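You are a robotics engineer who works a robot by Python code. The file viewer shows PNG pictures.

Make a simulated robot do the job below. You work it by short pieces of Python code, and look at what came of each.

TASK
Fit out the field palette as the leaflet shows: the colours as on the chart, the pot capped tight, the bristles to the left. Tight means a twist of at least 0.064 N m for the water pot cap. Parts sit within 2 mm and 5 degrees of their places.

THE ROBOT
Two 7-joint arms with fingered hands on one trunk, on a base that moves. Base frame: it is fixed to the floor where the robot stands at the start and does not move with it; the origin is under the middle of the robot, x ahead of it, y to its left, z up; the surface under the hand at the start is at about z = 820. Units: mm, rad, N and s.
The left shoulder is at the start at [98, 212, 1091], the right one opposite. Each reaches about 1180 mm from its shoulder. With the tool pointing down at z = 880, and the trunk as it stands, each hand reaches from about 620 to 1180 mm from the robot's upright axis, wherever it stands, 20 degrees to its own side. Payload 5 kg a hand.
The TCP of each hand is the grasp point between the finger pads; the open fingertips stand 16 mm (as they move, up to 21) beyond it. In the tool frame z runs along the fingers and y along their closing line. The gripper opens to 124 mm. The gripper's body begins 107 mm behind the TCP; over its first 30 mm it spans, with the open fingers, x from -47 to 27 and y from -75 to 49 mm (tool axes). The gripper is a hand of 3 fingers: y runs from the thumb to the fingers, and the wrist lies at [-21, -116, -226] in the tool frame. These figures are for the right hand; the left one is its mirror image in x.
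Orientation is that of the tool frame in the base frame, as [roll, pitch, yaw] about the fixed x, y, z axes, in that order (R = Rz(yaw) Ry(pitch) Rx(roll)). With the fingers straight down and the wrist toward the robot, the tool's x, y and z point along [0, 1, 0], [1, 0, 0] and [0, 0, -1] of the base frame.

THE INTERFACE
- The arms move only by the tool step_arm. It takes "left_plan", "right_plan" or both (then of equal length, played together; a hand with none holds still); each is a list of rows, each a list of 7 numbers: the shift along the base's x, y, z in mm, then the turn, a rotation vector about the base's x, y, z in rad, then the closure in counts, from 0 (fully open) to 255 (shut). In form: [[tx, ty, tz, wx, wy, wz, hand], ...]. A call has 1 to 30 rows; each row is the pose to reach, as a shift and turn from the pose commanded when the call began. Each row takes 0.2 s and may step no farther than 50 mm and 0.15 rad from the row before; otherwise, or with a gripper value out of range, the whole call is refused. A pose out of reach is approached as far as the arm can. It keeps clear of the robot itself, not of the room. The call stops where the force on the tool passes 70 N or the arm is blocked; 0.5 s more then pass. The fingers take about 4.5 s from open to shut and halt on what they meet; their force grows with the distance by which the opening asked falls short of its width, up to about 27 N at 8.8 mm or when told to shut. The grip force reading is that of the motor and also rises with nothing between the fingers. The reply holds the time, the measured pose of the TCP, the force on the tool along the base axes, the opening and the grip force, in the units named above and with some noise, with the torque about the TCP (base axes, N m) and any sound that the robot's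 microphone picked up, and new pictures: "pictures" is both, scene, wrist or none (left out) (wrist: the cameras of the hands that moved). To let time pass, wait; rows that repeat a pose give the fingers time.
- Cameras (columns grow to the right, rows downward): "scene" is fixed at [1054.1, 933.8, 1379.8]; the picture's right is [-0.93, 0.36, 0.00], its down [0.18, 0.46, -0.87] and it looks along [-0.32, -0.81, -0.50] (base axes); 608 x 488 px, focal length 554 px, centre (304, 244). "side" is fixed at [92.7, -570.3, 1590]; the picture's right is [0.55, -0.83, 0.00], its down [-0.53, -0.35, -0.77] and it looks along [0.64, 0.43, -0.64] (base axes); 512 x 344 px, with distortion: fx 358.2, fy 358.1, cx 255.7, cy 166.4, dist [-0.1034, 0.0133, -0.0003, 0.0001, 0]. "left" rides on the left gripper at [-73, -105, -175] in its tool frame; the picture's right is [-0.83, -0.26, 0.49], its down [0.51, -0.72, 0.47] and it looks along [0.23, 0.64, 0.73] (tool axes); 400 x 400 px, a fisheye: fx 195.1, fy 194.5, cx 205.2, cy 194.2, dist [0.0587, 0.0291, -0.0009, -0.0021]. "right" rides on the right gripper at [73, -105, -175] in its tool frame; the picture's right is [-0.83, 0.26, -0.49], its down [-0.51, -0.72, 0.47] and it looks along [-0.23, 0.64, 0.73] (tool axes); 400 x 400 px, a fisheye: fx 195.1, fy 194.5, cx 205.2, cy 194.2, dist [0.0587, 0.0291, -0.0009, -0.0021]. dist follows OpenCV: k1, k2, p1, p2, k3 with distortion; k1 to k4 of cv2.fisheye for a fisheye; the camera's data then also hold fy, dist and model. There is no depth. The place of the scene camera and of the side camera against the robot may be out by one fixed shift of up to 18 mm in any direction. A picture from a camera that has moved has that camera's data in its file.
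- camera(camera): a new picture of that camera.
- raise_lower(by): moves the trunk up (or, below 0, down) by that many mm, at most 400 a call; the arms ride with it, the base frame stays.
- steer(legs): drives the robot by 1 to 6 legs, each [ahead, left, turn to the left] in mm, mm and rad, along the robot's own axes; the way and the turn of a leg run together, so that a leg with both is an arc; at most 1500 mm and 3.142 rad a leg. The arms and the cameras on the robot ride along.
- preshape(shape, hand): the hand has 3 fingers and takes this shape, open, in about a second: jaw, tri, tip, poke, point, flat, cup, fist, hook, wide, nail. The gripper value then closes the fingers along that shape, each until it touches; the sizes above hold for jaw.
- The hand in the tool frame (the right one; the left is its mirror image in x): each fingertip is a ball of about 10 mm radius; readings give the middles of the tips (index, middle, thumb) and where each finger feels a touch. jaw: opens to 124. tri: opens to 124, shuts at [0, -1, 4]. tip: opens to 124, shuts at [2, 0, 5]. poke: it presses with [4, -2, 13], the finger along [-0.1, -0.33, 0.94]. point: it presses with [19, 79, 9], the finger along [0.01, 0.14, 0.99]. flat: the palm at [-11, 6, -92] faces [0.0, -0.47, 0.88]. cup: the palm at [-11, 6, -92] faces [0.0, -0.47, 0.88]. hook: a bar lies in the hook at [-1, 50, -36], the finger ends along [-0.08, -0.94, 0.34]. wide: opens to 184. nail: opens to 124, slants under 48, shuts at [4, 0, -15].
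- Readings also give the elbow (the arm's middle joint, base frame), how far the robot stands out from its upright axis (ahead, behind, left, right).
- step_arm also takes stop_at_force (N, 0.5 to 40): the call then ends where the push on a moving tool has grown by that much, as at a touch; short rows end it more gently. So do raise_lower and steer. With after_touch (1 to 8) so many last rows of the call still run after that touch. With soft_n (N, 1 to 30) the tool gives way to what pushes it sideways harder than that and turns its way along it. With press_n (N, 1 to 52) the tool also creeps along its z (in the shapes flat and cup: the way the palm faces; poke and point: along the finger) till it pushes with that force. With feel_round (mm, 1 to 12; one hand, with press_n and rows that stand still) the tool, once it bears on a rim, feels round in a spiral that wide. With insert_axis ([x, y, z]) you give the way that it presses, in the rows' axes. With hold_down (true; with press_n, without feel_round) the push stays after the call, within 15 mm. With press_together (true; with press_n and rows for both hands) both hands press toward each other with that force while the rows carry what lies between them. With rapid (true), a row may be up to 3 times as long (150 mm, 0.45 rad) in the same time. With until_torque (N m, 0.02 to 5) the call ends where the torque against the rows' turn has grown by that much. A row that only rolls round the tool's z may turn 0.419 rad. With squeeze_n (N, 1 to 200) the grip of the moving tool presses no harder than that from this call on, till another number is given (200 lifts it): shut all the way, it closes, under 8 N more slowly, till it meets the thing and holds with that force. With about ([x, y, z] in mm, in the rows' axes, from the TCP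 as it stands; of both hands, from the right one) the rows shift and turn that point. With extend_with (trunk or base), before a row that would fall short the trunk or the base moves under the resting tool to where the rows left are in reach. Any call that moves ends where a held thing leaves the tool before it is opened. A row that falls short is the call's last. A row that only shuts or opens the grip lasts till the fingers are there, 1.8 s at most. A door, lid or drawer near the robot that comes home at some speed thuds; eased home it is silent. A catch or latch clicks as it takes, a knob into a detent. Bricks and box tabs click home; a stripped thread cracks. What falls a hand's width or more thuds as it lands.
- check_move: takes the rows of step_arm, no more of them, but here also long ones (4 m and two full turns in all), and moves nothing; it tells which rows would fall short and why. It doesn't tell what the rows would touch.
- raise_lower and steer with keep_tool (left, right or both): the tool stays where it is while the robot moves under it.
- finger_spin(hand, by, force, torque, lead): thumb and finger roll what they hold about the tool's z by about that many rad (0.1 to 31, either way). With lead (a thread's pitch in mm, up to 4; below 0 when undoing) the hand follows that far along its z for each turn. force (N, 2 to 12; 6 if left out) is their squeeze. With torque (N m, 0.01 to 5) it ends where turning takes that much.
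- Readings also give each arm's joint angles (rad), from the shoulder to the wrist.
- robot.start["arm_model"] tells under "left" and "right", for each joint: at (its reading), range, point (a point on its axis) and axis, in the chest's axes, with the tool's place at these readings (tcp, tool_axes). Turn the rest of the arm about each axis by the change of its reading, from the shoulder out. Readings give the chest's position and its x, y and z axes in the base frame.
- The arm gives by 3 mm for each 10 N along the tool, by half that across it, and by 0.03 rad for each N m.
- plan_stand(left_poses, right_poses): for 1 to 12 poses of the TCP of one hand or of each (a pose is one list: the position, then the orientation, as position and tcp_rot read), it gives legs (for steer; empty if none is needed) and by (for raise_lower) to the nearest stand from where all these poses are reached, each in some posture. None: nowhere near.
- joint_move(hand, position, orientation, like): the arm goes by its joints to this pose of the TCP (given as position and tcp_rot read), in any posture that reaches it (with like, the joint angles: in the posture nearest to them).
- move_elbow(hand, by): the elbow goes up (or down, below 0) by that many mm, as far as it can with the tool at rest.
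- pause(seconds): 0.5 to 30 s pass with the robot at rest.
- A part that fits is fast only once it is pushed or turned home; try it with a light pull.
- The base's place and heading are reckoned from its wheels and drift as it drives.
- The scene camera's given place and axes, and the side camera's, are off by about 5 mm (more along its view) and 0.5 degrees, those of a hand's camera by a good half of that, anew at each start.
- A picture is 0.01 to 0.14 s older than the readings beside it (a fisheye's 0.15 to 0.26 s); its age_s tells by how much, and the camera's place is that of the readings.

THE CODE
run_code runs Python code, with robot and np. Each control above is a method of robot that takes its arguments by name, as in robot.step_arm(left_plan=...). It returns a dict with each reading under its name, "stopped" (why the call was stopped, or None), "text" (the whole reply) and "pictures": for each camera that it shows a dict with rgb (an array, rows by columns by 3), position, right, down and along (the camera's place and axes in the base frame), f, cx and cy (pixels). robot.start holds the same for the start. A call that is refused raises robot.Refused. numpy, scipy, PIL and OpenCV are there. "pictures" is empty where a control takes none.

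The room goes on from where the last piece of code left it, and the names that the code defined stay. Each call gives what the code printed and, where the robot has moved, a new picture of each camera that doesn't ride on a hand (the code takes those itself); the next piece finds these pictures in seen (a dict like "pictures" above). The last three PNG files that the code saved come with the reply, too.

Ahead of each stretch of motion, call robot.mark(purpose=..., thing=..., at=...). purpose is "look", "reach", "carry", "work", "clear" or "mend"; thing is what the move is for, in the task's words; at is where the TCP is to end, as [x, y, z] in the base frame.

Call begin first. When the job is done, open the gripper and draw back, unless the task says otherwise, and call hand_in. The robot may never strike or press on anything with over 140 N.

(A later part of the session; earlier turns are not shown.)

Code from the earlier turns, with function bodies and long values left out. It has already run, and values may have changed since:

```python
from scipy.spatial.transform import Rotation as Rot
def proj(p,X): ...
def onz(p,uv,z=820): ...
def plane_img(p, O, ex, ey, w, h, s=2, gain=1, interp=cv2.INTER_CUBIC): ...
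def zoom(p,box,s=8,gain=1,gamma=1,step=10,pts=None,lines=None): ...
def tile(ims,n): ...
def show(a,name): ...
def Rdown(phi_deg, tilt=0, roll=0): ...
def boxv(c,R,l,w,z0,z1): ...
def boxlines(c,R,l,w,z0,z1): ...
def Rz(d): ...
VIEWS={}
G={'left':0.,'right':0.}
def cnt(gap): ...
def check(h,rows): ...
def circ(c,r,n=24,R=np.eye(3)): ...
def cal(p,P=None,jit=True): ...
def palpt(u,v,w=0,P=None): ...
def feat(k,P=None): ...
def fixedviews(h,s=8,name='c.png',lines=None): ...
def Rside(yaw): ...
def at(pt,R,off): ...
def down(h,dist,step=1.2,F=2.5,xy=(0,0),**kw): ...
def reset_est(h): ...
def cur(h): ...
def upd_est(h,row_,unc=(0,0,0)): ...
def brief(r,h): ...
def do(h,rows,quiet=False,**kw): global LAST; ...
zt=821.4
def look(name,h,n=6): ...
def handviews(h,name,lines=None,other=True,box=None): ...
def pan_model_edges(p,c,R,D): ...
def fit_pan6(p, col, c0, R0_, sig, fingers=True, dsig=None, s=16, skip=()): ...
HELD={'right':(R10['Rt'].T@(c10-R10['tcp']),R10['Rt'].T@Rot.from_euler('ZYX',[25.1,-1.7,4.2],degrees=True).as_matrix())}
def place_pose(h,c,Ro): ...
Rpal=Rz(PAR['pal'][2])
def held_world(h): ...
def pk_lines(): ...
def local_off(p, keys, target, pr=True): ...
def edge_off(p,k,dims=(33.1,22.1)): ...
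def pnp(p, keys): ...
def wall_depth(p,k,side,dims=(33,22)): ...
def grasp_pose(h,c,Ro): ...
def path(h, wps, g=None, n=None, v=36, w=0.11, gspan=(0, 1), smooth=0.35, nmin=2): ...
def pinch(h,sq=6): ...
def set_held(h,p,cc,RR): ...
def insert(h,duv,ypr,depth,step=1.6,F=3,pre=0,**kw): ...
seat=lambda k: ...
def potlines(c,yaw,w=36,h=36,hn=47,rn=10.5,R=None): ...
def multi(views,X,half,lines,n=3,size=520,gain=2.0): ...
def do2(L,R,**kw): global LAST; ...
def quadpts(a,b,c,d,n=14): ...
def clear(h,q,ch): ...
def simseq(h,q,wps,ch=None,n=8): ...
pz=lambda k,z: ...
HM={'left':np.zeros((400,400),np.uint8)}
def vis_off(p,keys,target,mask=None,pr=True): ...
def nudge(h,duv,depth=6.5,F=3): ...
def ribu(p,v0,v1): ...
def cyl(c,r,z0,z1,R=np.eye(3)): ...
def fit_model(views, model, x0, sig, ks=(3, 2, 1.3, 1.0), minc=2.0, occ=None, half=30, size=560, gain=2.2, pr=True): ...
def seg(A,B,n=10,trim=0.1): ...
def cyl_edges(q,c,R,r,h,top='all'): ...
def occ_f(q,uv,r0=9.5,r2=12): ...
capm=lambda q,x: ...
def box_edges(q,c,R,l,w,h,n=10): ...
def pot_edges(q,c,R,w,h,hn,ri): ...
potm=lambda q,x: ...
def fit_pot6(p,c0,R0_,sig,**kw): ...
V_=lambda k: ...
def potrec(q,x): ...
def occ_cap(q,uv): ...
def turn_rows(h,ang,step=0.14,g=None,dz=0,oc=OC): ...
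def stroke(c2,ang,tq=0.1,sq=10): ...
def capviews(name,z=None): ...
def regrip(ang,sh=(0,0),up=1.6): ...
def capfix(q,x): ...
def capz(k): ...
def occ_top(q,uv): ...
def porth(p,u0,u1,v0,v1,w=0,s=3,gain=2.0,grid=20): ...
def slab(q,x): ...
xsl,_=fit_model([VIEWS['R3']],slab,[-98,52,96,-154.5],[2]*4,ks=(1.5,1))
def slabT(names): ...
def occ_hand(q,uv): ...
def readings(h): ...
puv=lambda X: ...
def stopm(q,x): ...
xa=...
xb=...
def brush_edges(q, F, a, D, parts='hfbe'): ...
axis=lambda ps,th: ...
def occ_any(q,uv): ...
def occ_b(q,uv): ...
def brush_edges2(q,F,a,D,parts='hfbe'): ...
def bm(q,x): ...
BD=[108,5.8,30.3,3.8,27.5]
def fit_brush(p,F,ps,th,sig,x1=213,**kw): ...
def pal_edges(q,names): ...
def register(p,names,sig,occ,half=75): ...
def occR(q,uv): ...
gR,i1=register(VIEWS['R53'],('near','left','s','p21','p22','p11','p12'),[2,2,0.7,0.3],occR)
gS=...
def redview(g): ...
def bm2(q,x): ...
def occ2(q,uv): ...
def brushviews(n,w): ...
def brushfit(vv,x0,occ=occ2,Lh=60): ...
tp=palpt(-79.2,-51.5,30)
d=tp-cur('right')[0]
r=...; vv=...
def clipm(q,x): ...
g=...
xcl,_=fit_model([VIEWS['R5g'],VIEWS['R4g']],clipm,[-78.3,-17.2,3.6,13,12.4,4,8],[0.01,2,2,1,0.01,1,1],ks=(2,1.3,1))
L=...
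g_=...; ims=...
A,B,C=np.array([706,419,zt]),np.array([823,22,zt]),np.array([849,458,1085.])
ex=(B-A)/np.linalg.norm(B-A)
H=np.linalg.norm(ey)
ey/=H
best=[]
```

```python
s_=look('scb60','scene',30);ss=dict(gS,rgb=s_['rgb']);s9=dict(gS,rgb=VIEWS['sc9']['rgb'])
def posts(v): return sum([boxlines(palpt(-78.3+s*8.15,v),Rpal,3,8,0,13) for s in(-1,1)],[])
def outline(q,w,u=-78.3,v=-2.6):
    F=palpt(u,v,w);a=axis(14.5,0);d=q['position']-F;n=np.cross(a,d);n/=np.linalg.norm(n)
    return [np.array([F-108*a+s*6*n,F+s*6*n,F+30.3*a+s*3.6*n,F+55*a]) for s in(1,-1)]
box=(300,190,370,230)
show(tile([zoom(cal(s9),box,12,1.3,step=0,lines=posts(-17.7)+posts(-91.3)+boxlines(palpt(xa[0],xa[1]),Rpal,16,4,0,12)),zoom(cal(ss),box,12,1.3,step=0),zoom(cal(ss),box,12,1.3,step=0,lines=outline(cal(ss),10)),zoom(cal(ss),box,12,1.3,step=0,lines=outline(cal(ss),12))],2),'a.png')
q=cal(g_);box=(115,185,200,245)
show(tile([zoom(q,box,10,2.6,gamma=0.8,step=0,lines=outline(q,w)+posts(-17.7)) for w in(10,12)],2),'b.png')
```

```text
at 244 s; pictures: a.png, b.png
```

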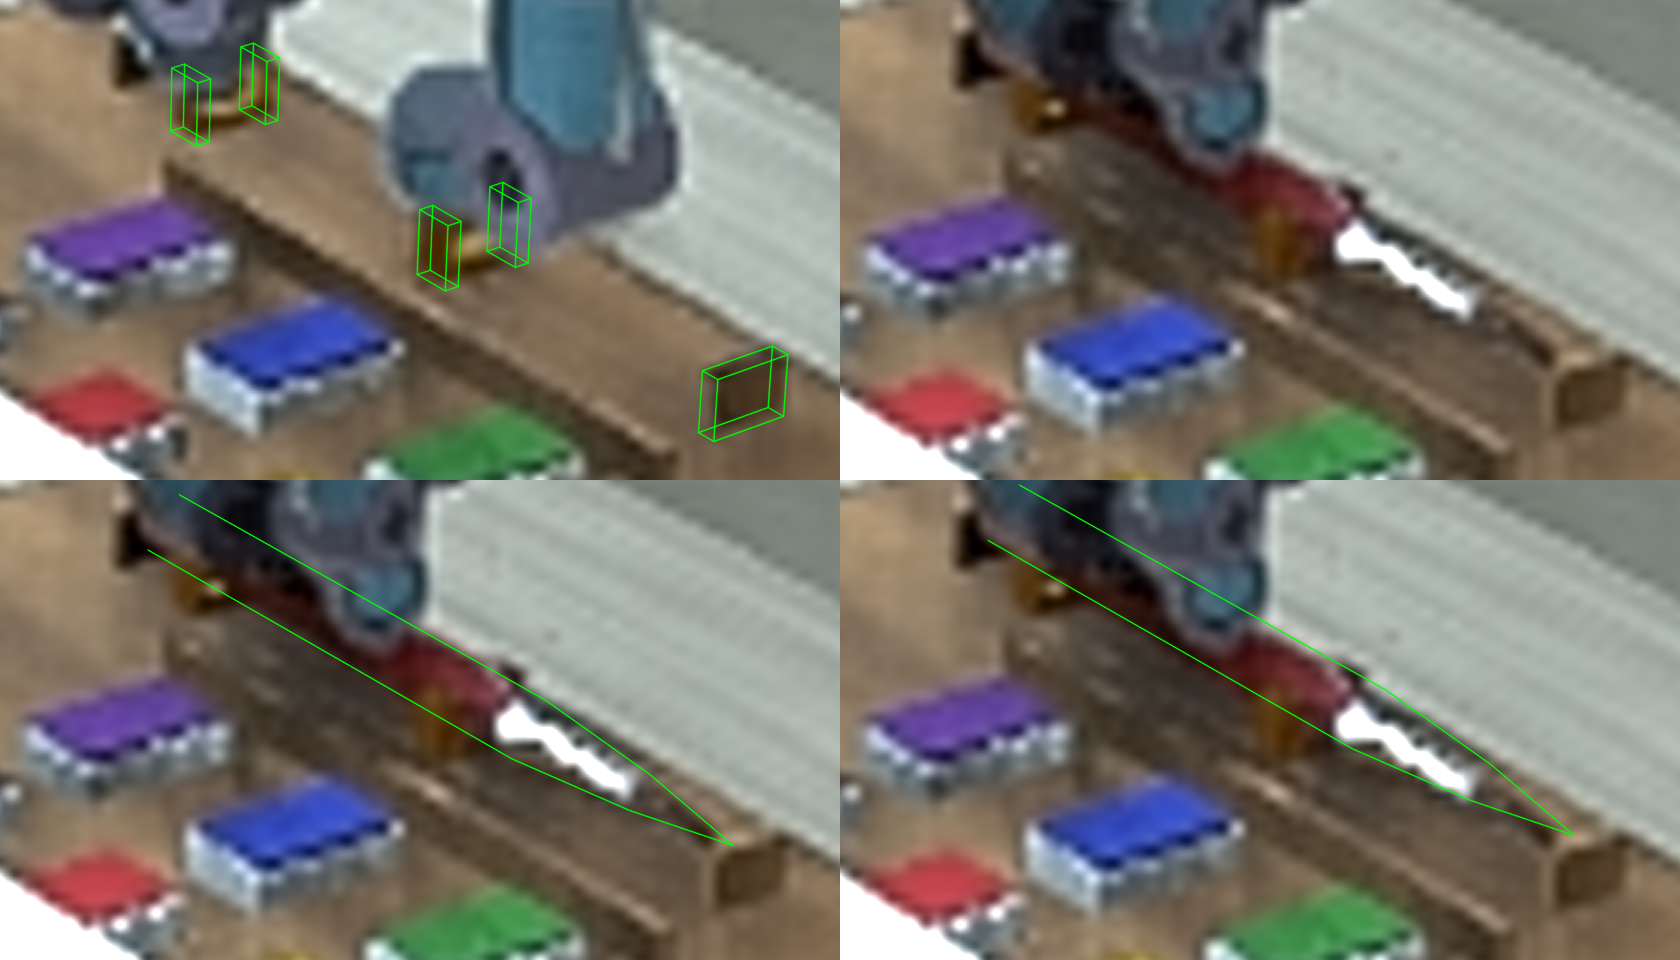

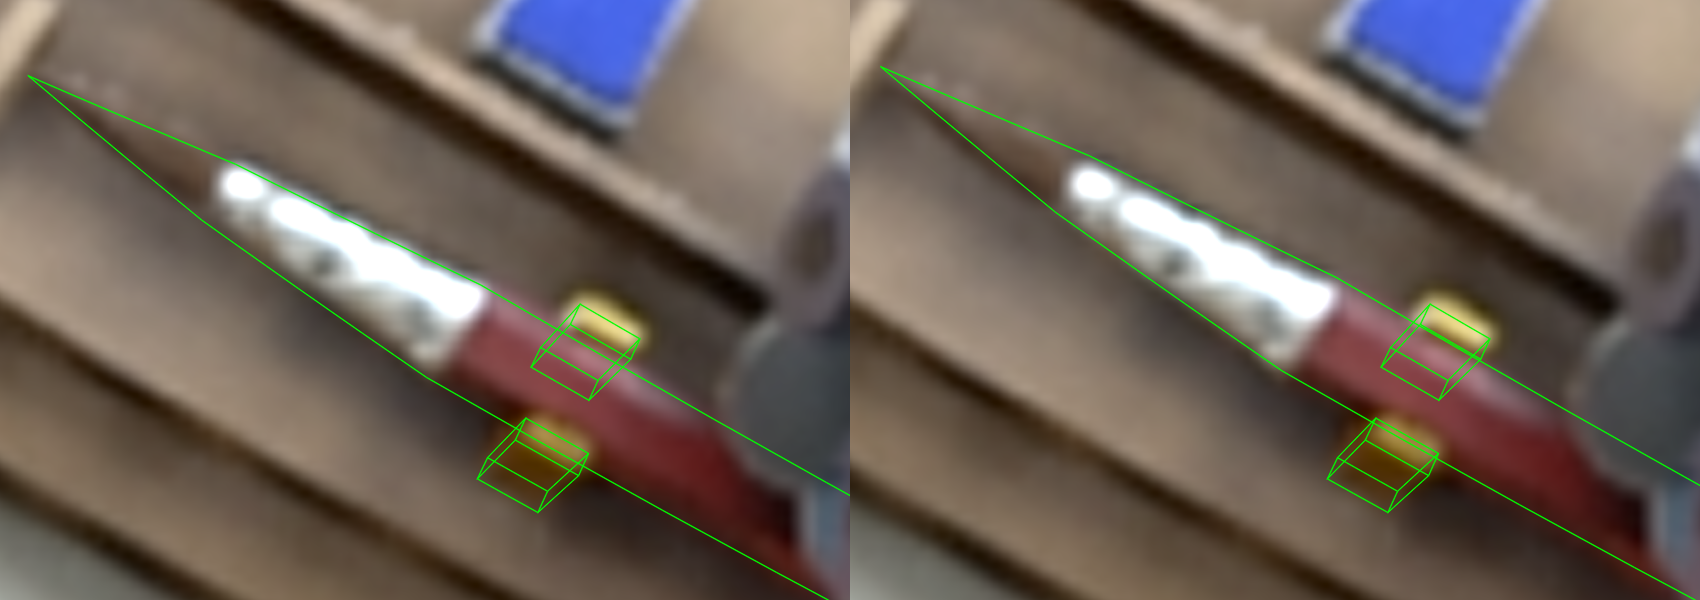

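```python
def plate_edges(q,c,R,l,w,hs,parts='EH',n=24):
    P=lambda a,b:c+R@np.array([a*l/2,b*w/2,0]);cs=[(1,-1),(1,1),(-1,1),(-1,-1)];E={}
    if 'E' in parts:
        for i in range(4): E['e%d'%i]=(seg(P(*cs[i]),P(*cs[(i+1)%4]),n if i%2 else n*2//3,0.04),0)
    if 'H' in parts:
        for s in(1,-1): E['h%+d'%s]=(circ(c+R@[s*hs,0,0],3.6,10,R),0)
    return E
def plm(q,x):
    c=np.array([x[0],x[1],zt+3]);E=plate_edges(q,c,Rz(x[2]),x[3],x[4],x[5],'E')
    E.update(cyl_edges(q,c+[x[8],x[9],0],np.eye(3),x[6],x[7]));return E
xpl,ims=fit_model([VIEWS['R47'],VIEWS['R48']],plm,[958.3,-171.5,8.2,188.5,101.5,85.3,9,20,0,0],[3,3,1,2,2,1,1,3,0.01,0.01],ks=(1.5,1),half=110,size=800,gain=1.4)
show(np.hstack(ims),'a.png')
q=V_('R47');hh=[onz(q,uv,zt+2) for uv in((113.3,208.7),(168.7,147.6))];print(hh,np.linalg.norm(hh[0]-hh[1])/2,(hh[0]+hh[1])/2,np.degrees(np.arctan2(*(hh[1]-hh[0])[1::-1])))
pinL=lambda v:cyl(palpt(0,v),5.5,0,10)+cyl(palpt(0,v),3,10,18)+cyl(palpt(0,v),1.5,22,22)
show(np.vstack([np.hstack([multi([VIEWS['R5g'],VIEWS['R4g']],palpt(0,-85.3,10),18,l and pinL(-85.3),n=2,size=430),multi([gR,VIEWS['L21']],palpt(0,85.3,10),18,l and pinL(85.3),n=2,size=430)]) for l in(None,1)]),'b.png')
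```

```text
[ 958.41 -171.96    8.03  187.27  101.57   85.3     8.6    17.36    0.      0.  ] {'R47:e0': (16, 0.08), 'R47:e1': (24, 0.2), 'R47:e2': (16, 0.1), 'R47:e3': (24, -0.3), 'R47:far': (18, -0.37), 'R47:near': (12, -0.05), 'R47:bot': (12, 0.87), 'R48:e0': (16, 0.39), 'R48:e1': (24, -0.29), 'R48:e2': (16, -0.3), 'R48:e3': (24, 0.39), 'R48:far': (20, 0.17), 'R48:near': (12, -0.16), 'R48:bot': (14, 0.52)}
[array([ 874.99924336, -183.75859819,  823.4       ]), array([1043.00336989, -160.18157671,  823.4       ])] 84.82520626685292 [ 959.00130663 -171.97008745  823.4       ] 7.988488952844653
at 244 s; pictures: a.png, b.png
```

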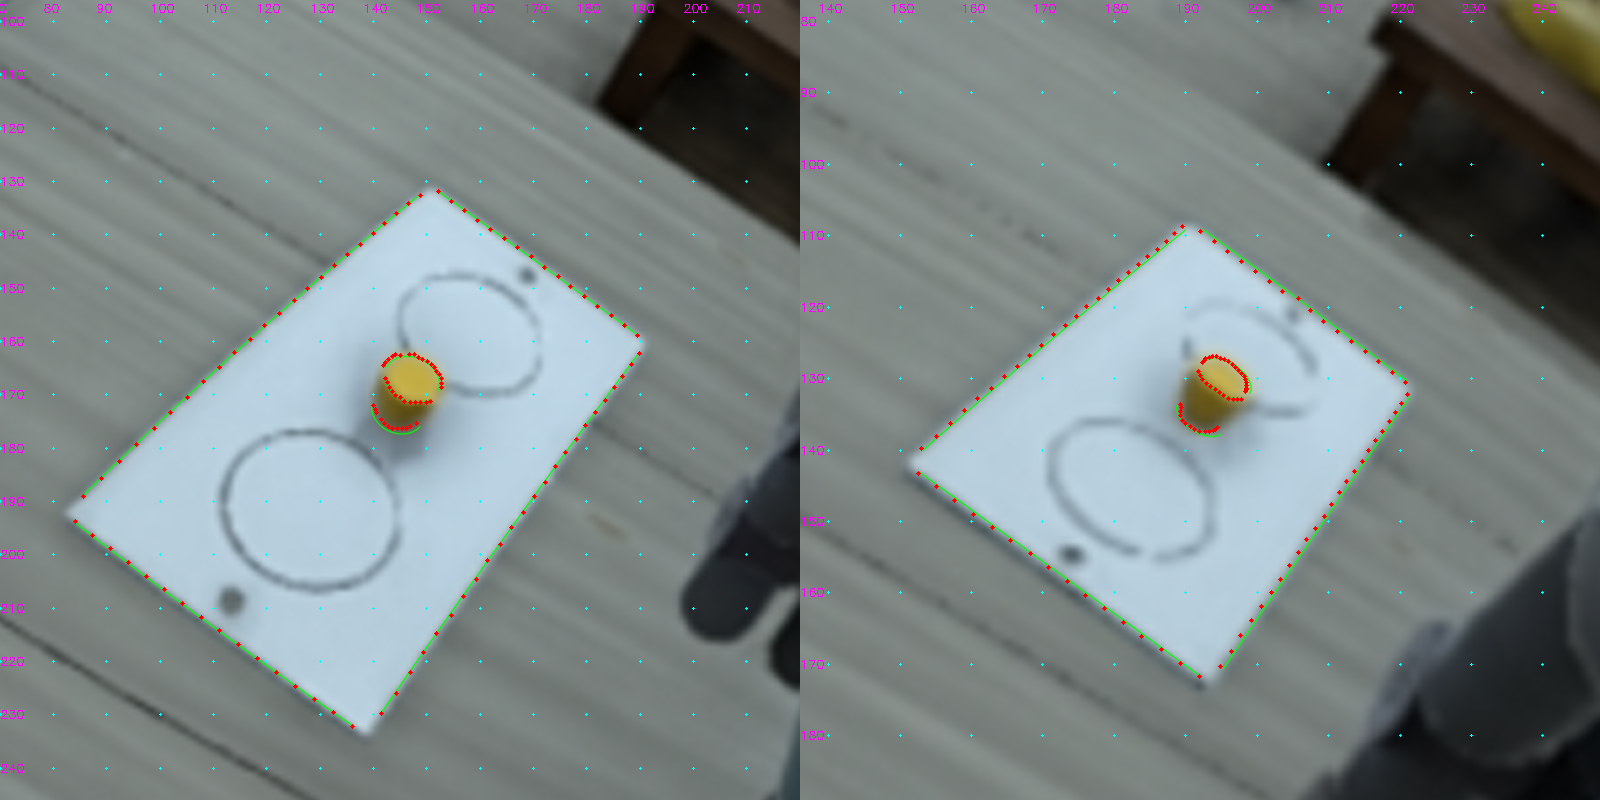

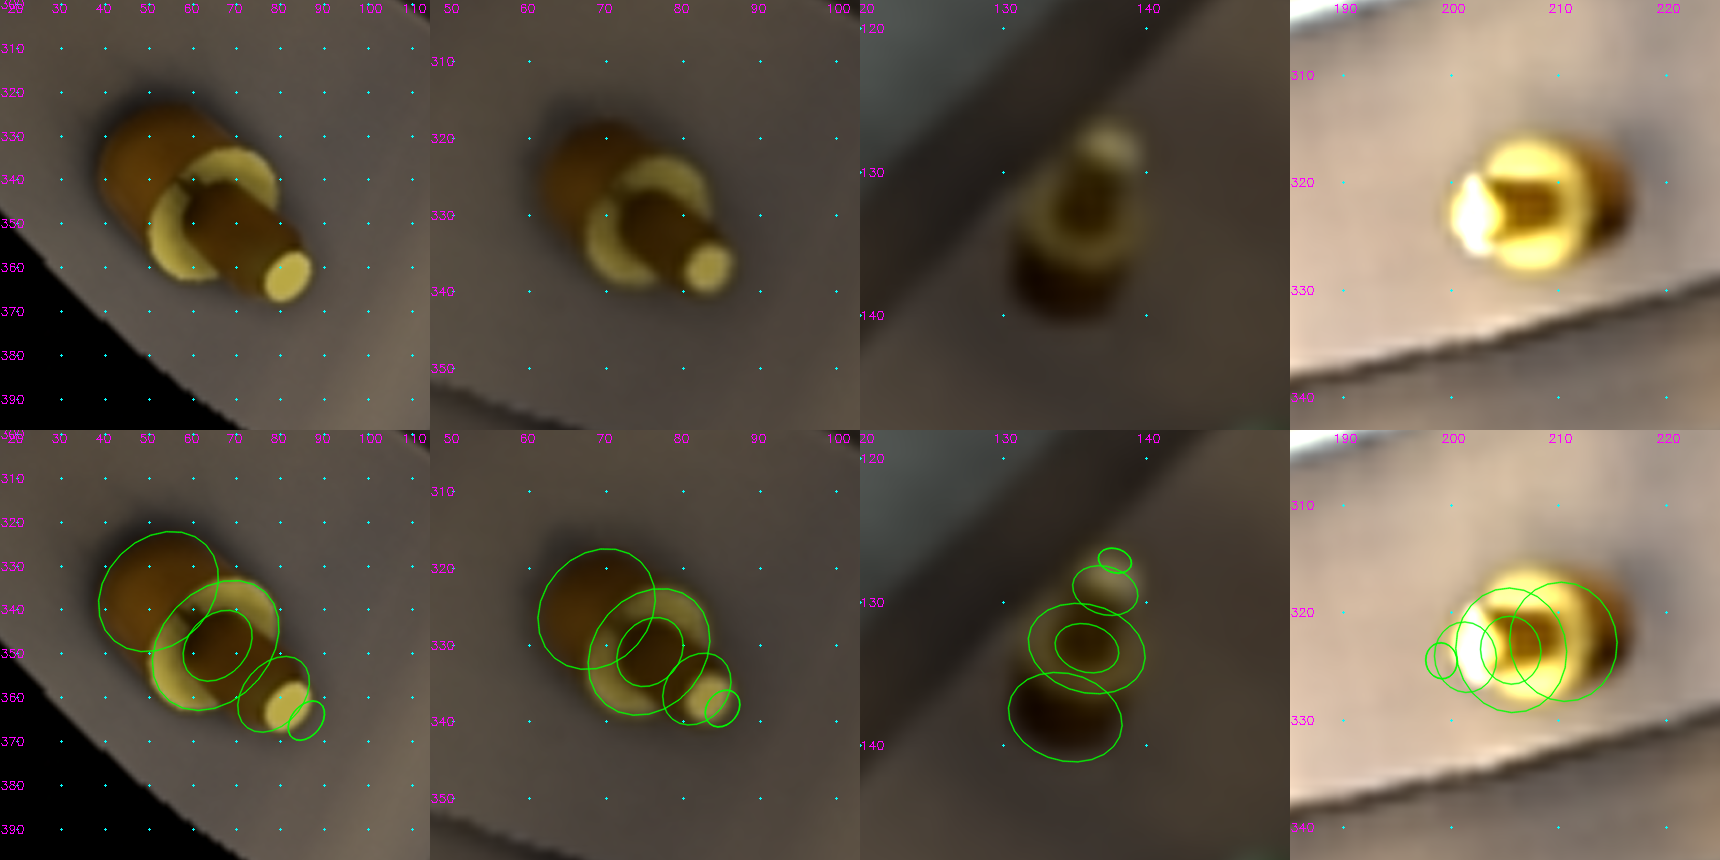

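```python
KC=np.array([958.6,-171.9,zt+3])
c=[]
for k,p in VIEWS.items():
    if p['hand'] in('left','right'):
        q=cal(p);uv=proj(q,KC+[0,0,9])
        if 8<uv[0]<392 and 8<uv[1]<392 and np.hypot(uv[0]-205,uv[1]-194)<235 and not HM[p['hand']][int(uv[1]),int(uv[0])]: 
            d=q['position']-KC;c.append((int(np.linalg.norm(d)),k,int(np.degrees(np.arcsin(d[2]/np.linalg.norm(d))))))
print(sorted(c))
vs=[VIEWS['scb60'],VIEWS['sd10']]+[VIEWS[k] for _,k,_ in sorted(c)[:1]]+[VIEWS[k] for _,k,e in sorted(c) if e<45][:1]
show(np.vstack([multi(vs,KC+[0,0,9],24,l,n=4,size=430,gain=1.5) for l in(None,cyl(KC,8.8,0,18))]),'a.png')
```

```text
[(236, 'R2', 70), (326, 'R31', 57), (326, 'R32', 57), (326, 'R40', 57), (326, 'R41', 57), (326, 'R42', 57), (326, 'tmp_o', 57), (335, 'R47', 52), (373, 'L34', 37), (376, 'L36', 37), (376, 'L38', 37), (379, 'L32', 37), (379, 'R52', 31), (380, 'R51', 31), (382, 'R50', 31), (386, 'R46', 33), (387, 'L31', 38), (387, 'R49', 32), (393, 'R45', 35), (447, 'R48', 36), (629, 'R0', 46), (656, 'L0', 42), (794, 'L20', 13), (795, 'L19', 14), (833, 'L30', 12), (836, 'L29', 13)]
at 244 s; pictures: a.png
```

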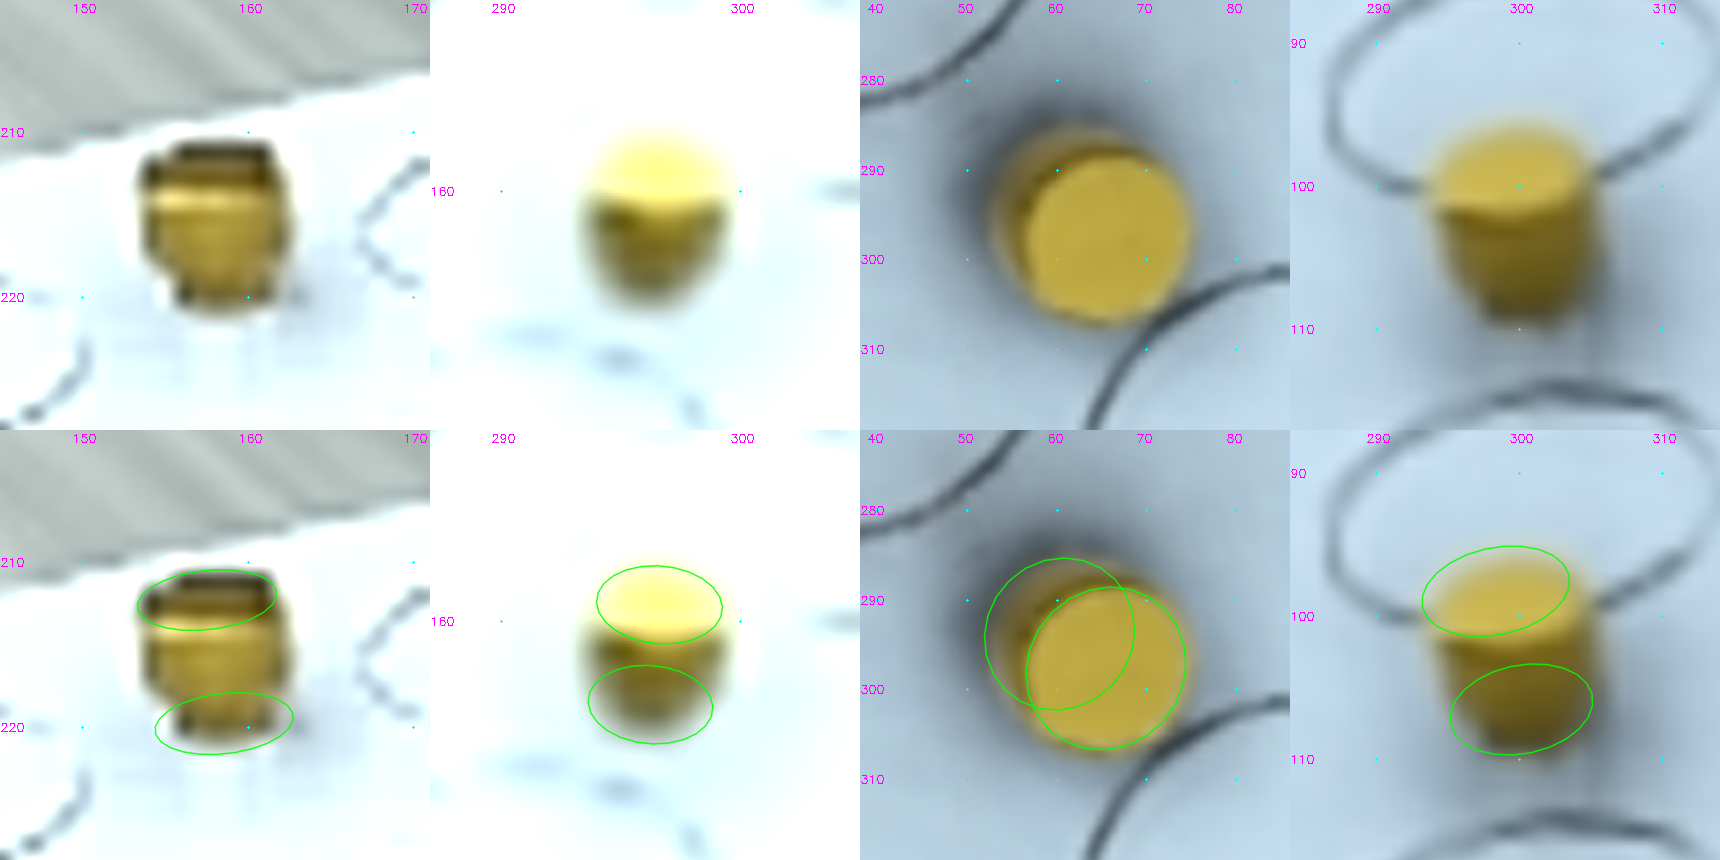

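```python
gk=at(KC,Rdown(5,0),[-1,-0.5,16.8])
robot.mark(purpose='clear',thing='brush',at=[float(v) for v in cur('right')[0]+[10,-5,55]])
p0,R0_=cur('right')
r=do('right',path('right',[(p0+[0,0,20],R0_,14),(p0+[10,-5,55],R0_,22)],g=cnt(20),gspan=(0.3,1)))
robot.mark(purpose='reach',thing='mixing plate',at=[float(v) for v in gk[0]])
LAST=robot.preshape(shape='tri',hand='right');G['right']=0;print(LAST['right_finger_gap'],LAST['right_fingertips'])
vv=brushviews(61,10)
wps=[((720,-105,945),Rdown(11),36),(gk[0]+[-25,7,70],gk[1],38),(gk[0]+[0,0,22],gk[1],16)]
simseq('right',np.array(LAST['right_joint angles']),[(str(i),w[:2]) for i,w in enumerate(wps)])
rows=path('right',wps,g=cnt(36),gspan=(0,0.9),smooth=0.8,n=17);c_=check('right',rows);print(len(rows),c_)
if 'every' in c_:
    r=do('right',rows)
    o=look('R62','right',12)
    show(multi([o],KC,110,cyl(KC,9,6,17.5),n=1,size=1000,gain=1.6),'b.png')
    fixedviews('right',9)
```

```text
right t 245.5 stop: None pos [615.0, -76.6, 922.9] phi 15.47 z [ 0.01   0.014 -1.   ] F [0.4, 0.4, -1.6] T [-0.02, -0.03, -0.03] gap 17.9 gf 0.0
   tips [[9.6, 19.3, 5.5], [-16.0, 19.1, 5.6], [-0.6, -20.1, 4.2]] q [1.726, 1.347, -0.902, 2.37, 1.079, -1.445, 1.052] elbow [375.2, -542.2, 1049.4] chest [9.4, 39.2, 1100.5]
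    {"right joints allow a turn about the tool's z of": [1.92, -4.014]}
   EST [610.86 -76.3  922.85] phi 15.52 [ 0.01   0.015 -1.   ] cam [614.3 -75.7 923.3] fk [615.1 -75.9 922.6]
   innov [ 1.77 -0.38  0.54]
117.2 [[11.2, 68.9, 4.8], [-12.8, 69.3, 5.6], [0.3, -70.7, 3.5]]
0 [ 1.78  1.26 -0.9   2.1   1.08 -1.47  0.9 ] 0.0 [ 405. -518. 1040.] {'chart': (304, 'kn'), 'leaf': (161, 'pip'), 'table': (154, 'elbow')} (-65, 85)
1 [ 1.84  1.05 -0.94  1.49  0.99 -1.33  0.6 ] 0.0 [ 473. -442. 1016.] {'chart': (325, 'cam'), 'leaf': (146, 'pip'), 'table': (130, 'elbow')} (-45, 97)
2 [ 1.8   1.02 -0.96  1.4   0.98 -1.24  0.57] 0.0 [ 477. -432. 1001.] {'chart': (381, 'cam'), 'leaf': (148, 'cam'), 'table': (102, 'kn')} (-46, 97)
17 every row is in reach
right t 256.2 stop: None pos [961.7, -170.2, 862.1] phi 4.94 z [ 0.003 -0.002 -1.   ] F [0.1, 0.5, -0.1] T [0.01, -0.01, 0.03] gap 35.4 gf 0.1
   tips [[11.8, 26.3, 4.8], [-11.3, 27.1, 5.3], [-0.2, -28.5, 4.2]] q [1.801, 1.009, -0.962, 1.389, 0.972, -1.236, 0.569] elbow [479.1, -432.3, 998.7] chest [9.4, 39.9, 1101.3]
    {"right joints allow a turn about the tool's z of": [2.269, -1.745]}
   EST [ 959.03 -170.74  862.75] phi 4.94 [ 0.001 -0.001 -1.   ] cam [ 961.3 -169.9  862.2] fk [ 962.5 -170.   861.5]
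   innov [ 0.05  0.39 -1.06]
at 256 s; pictures: scene, side, a.png, b.png, c.png
```

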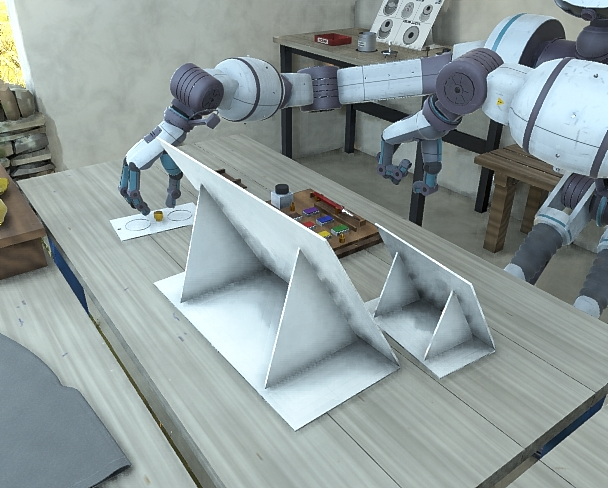

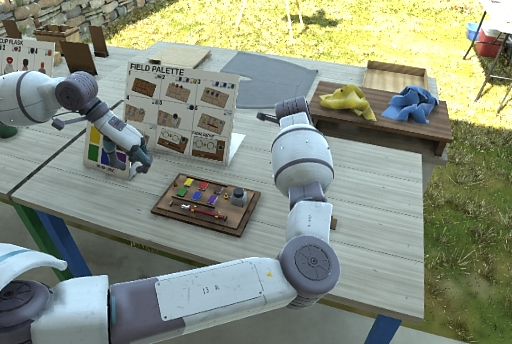

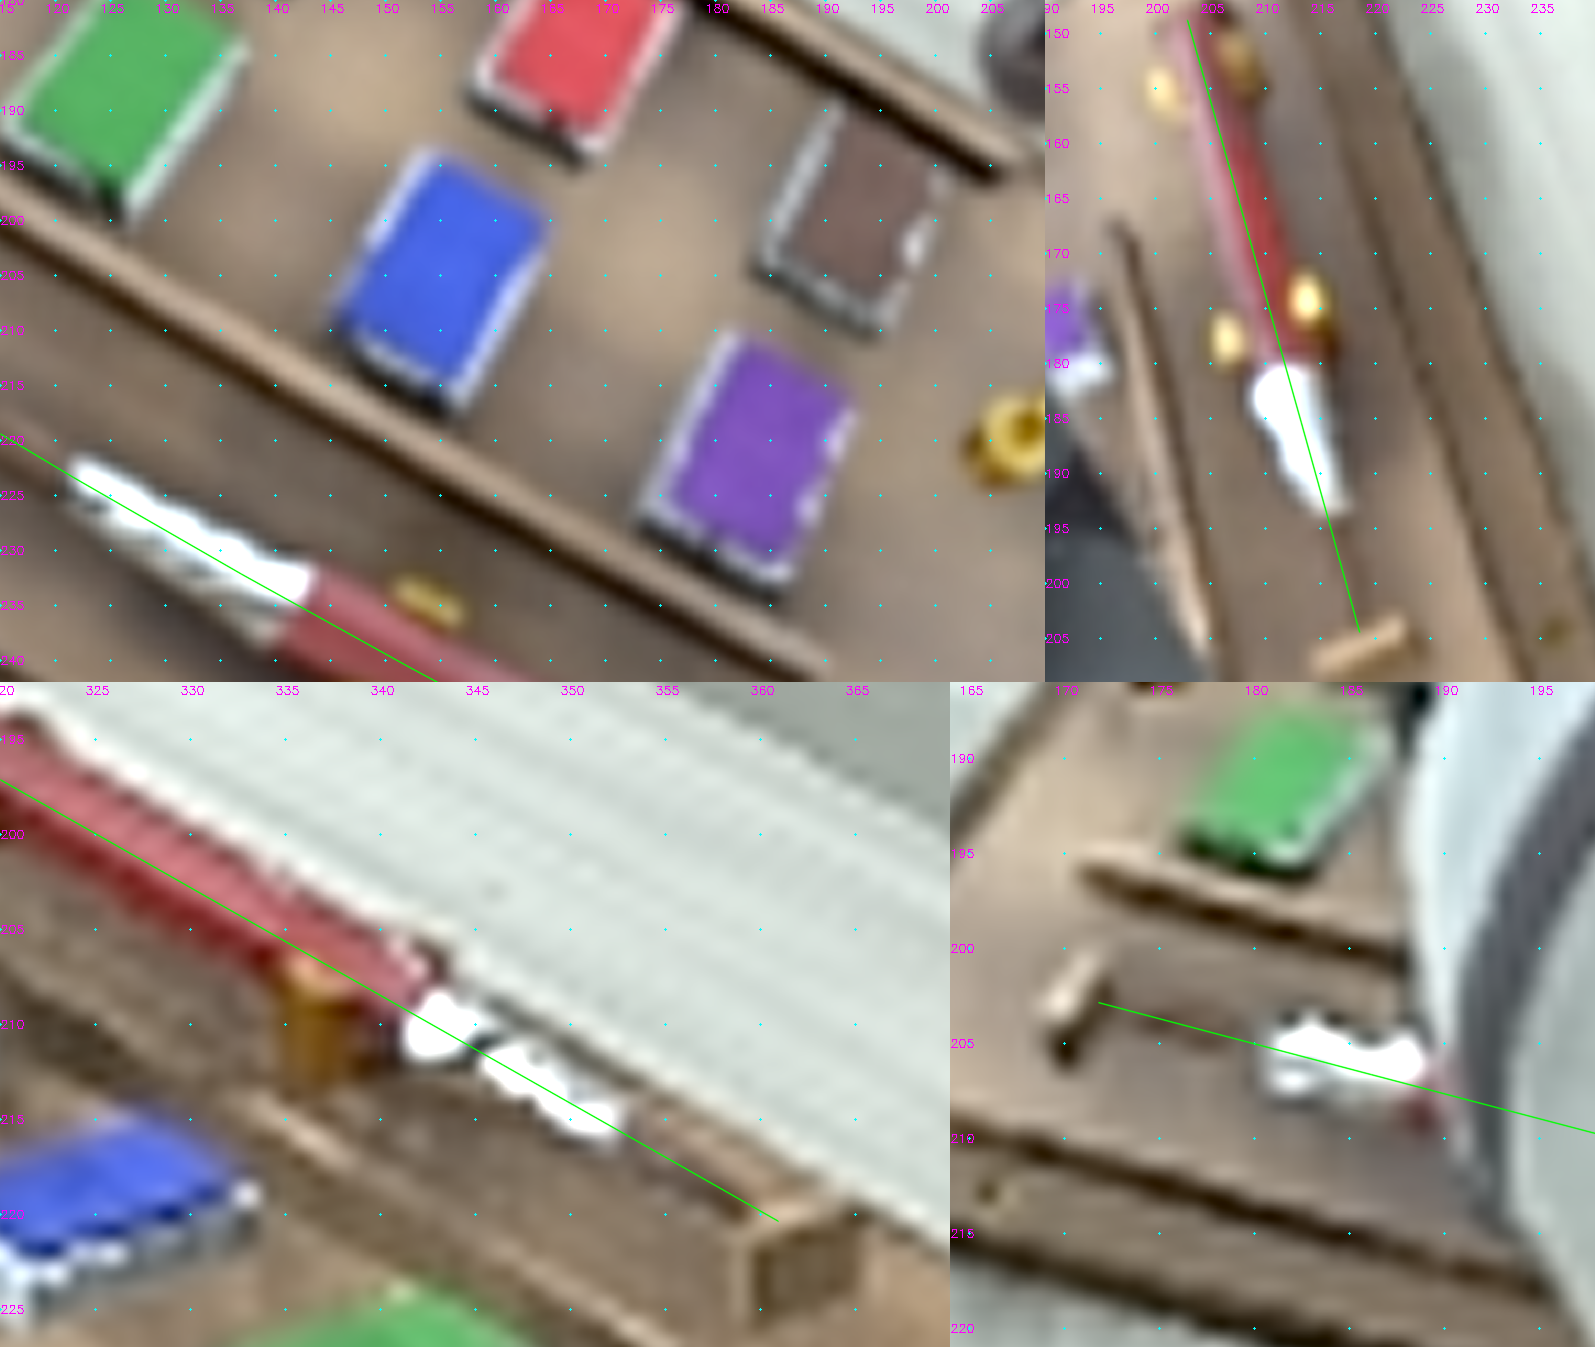

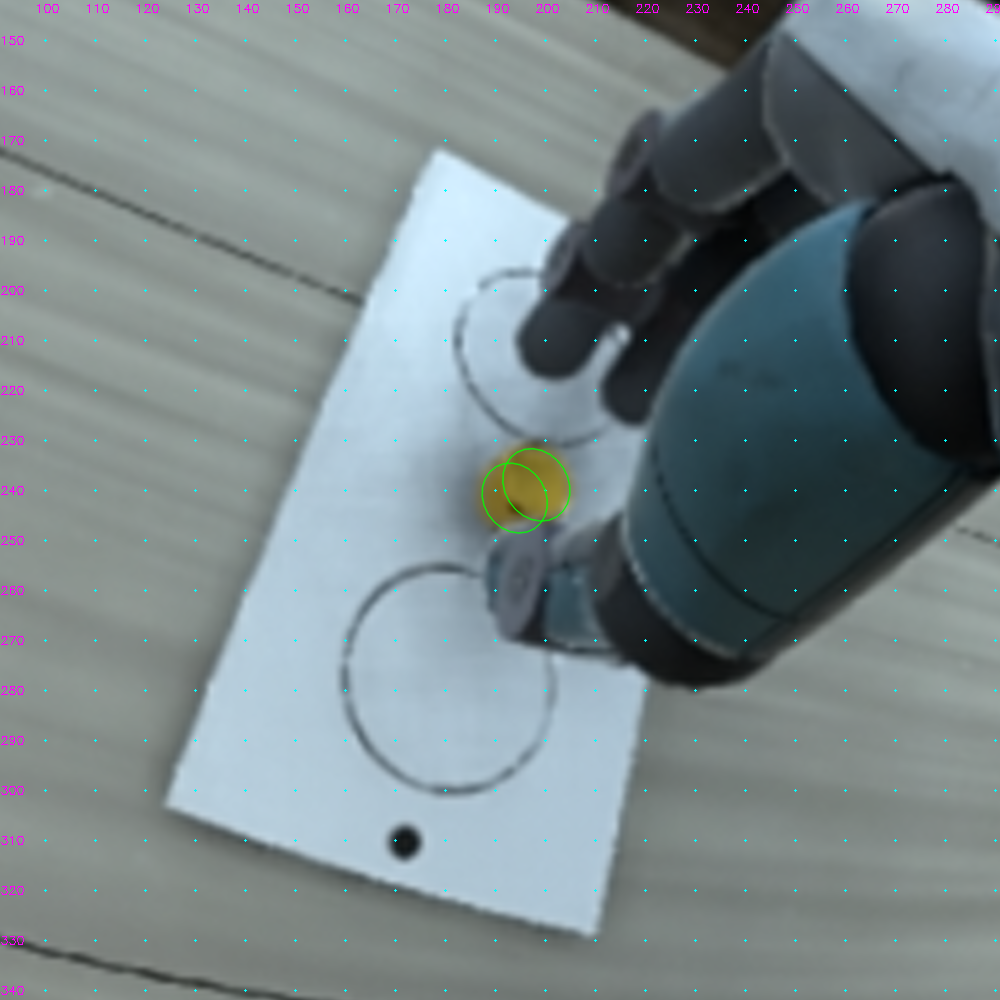

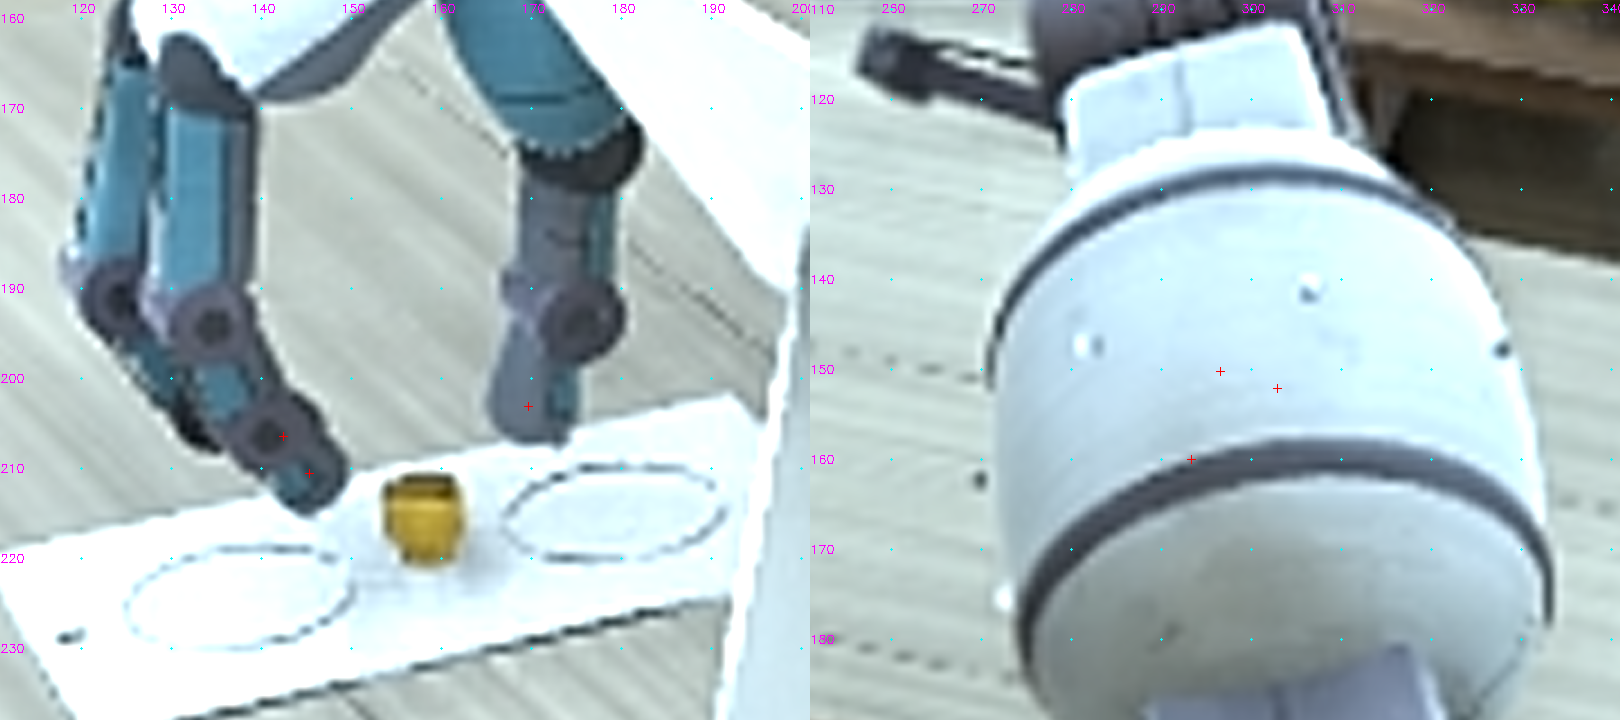

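```python
def occP(q,uv):
    a=q['rgb'];o=(uv.min(1)<3)|(uv.max(1)>396)
    if q['name'][0]=='R': o|=((uv[:,0]>198)&(uv[:,1]<284)&(uv[:,1]>160))|((uv[:,0]>238)&(uv[:,1]<=160)&(uv[:,1]>130))
    return o
def fit_plate(views,c0,R0_,sig,dims=(187.6,101.6),occ=occP,**kw):
    pose=lambda x:(c0+R0_@x[:3],R0_@Rot.from_rotvec(np.radians(x[3:6])).as_matrix())
    x,im=fit_model(views,lambda q,x:plate_edges(q,*pose(x),dims[0]+x[6],dims[1]+x[7],85,'E'),np.zeros(8),sig,ks=(3,2,1.3,1),occ=occ,half=115,size=800,gain=1.5,**kw);return (*pose(x),im)
cP,RP,im=fit_plate([VIEWS['R62']],KC,Rz(8.05),[3,3,0.01,0.01,0.01,1,1,1]);print(cP)
gk=at(cP,Rdown(5,0),[0.2,2.2,16.5])
rows=path('right',[(gk[0]+[0,0,12],gk[1],5),(gk[0],gk[1],4)],g=cnt(27))
r=do('right',rows,stop_at_force=3)
fixedviews('right',9)
r=do('right',[[0,0,0.5 if r['stopped'] else 0,0,0,0,255]]*2,squeeze_n=10)
o=look('R63','right',12)
cP,RP,im=fit_plate([o],cP,RP,[3,3,0.01,0.01,0.01,3,1,1]);print(cP);show(im[0],'a.png')
set_held('right',o,cP,RP);print(HELD['right'])
fixedviews('right',9,'b.png')
```

```text
[ 0.18  0.67  0.    0.   -0.    0.08  1.12  0.27] {'R62:e0': (5, -0.1), 'R62:e1': (24, -0.02), 'R62:e2': (16, 0.01), 'R62:e3': (7, 0.0)}
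[ 958.68276685 -171.21174714  824.40011077]
right t 258.1 stop: None pos [958.9, -171.3, 840.2] phi 4.94 z [ 0.003 -0.002 -1.   ] F [-0.4, 0.5, -0.7] T [-0.01, 0.0, 0.03] gap 25.7 gf 0.0
   tips [[12.6, 19.7, 4.6], [-12.3, 19.8, 2.8], [0.9, -15.2, 1.0]] q [1.766, 1.016, -0.962, 1.401, 0.96, -1.208, 0.583] elbow [473.9, -433.6, 993.2] chest [9.4, 39.8, 1101.3]
    {'right_touch': [None, None, [-0.8, -4.4, 1.1]], "right joints allow a turn about the tool's z of": [2.269, -1.745]}
   EST [ 956.43 -171.71  840.74] phi 4.96 [ 0.001 -0.001 -1.   ] cam [ 958.4 -171.9  840.6] fk [ 958.9 -171.1  839.7]
   innov [-0.3  -0.42 -0.49]
right t 259.7 stop: None pos [959.1, -171.3, 840.0] phi 4.94 z [ 0.003 -0.002 -1.   ] F [0.0, -0.3, -0.3] T [0.01, -0.01, 0.04] gap 10.4 gf 7.6
   tips [[12.0, 15.3, 5.2], [-11.8, 15.2, 5.1], [0.3, -16.2, 4.3]] q [1.766, 1.016, -0.962, 1.401, 0.96, -1.208, 0.583] elbow [473.9, -433.6, 993.2] chest [9.5, 39.9, 1101.3]
    {'left_mean force': [-0.01, -0.09, 0.08], 'right_mean force': [0.2, 0.15, 0.2], 'right_touch': [[6.0, 9.4, 4.9], [-7.1, 8.9, 5.2], [-1.3, -7.1, 4.0]], "right joints allow a turn about the tool's z of": [2.269, -1.745]}
   EST [ 956.43 -171.78  840.62] phi 4.94 [ 0.002 -0.001 -1.   ] cam [ 958.6 -171.9  840.5] fk [ 958.9 -171.1  839.7]
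   innov [-0.03 -0.3  -0.49]
[ 0.17 -0.63  0.    0.    0.   -0.03  0.42  0.22] {'R63:e0': (3, -0.09), 'R63:e1': (24, 0.0), 'R63:e2': (16, 0.0), 'R63:e3': (6, 0.0)}
[ 958.93717629 -171.80994694  824.40016764]
(array([-0.22552571,  2.47396994, 16.22604443]), array([[ 0.05512171,  0.99847846, -0.00153711],
       [ 0.9984786 , -0.05511937,  0.00152877],
       [ 0.00144172, -0.00161904, -0.99999765]]))
at 260 s; pictures: scene, side, c.png, a.png, b.png
```

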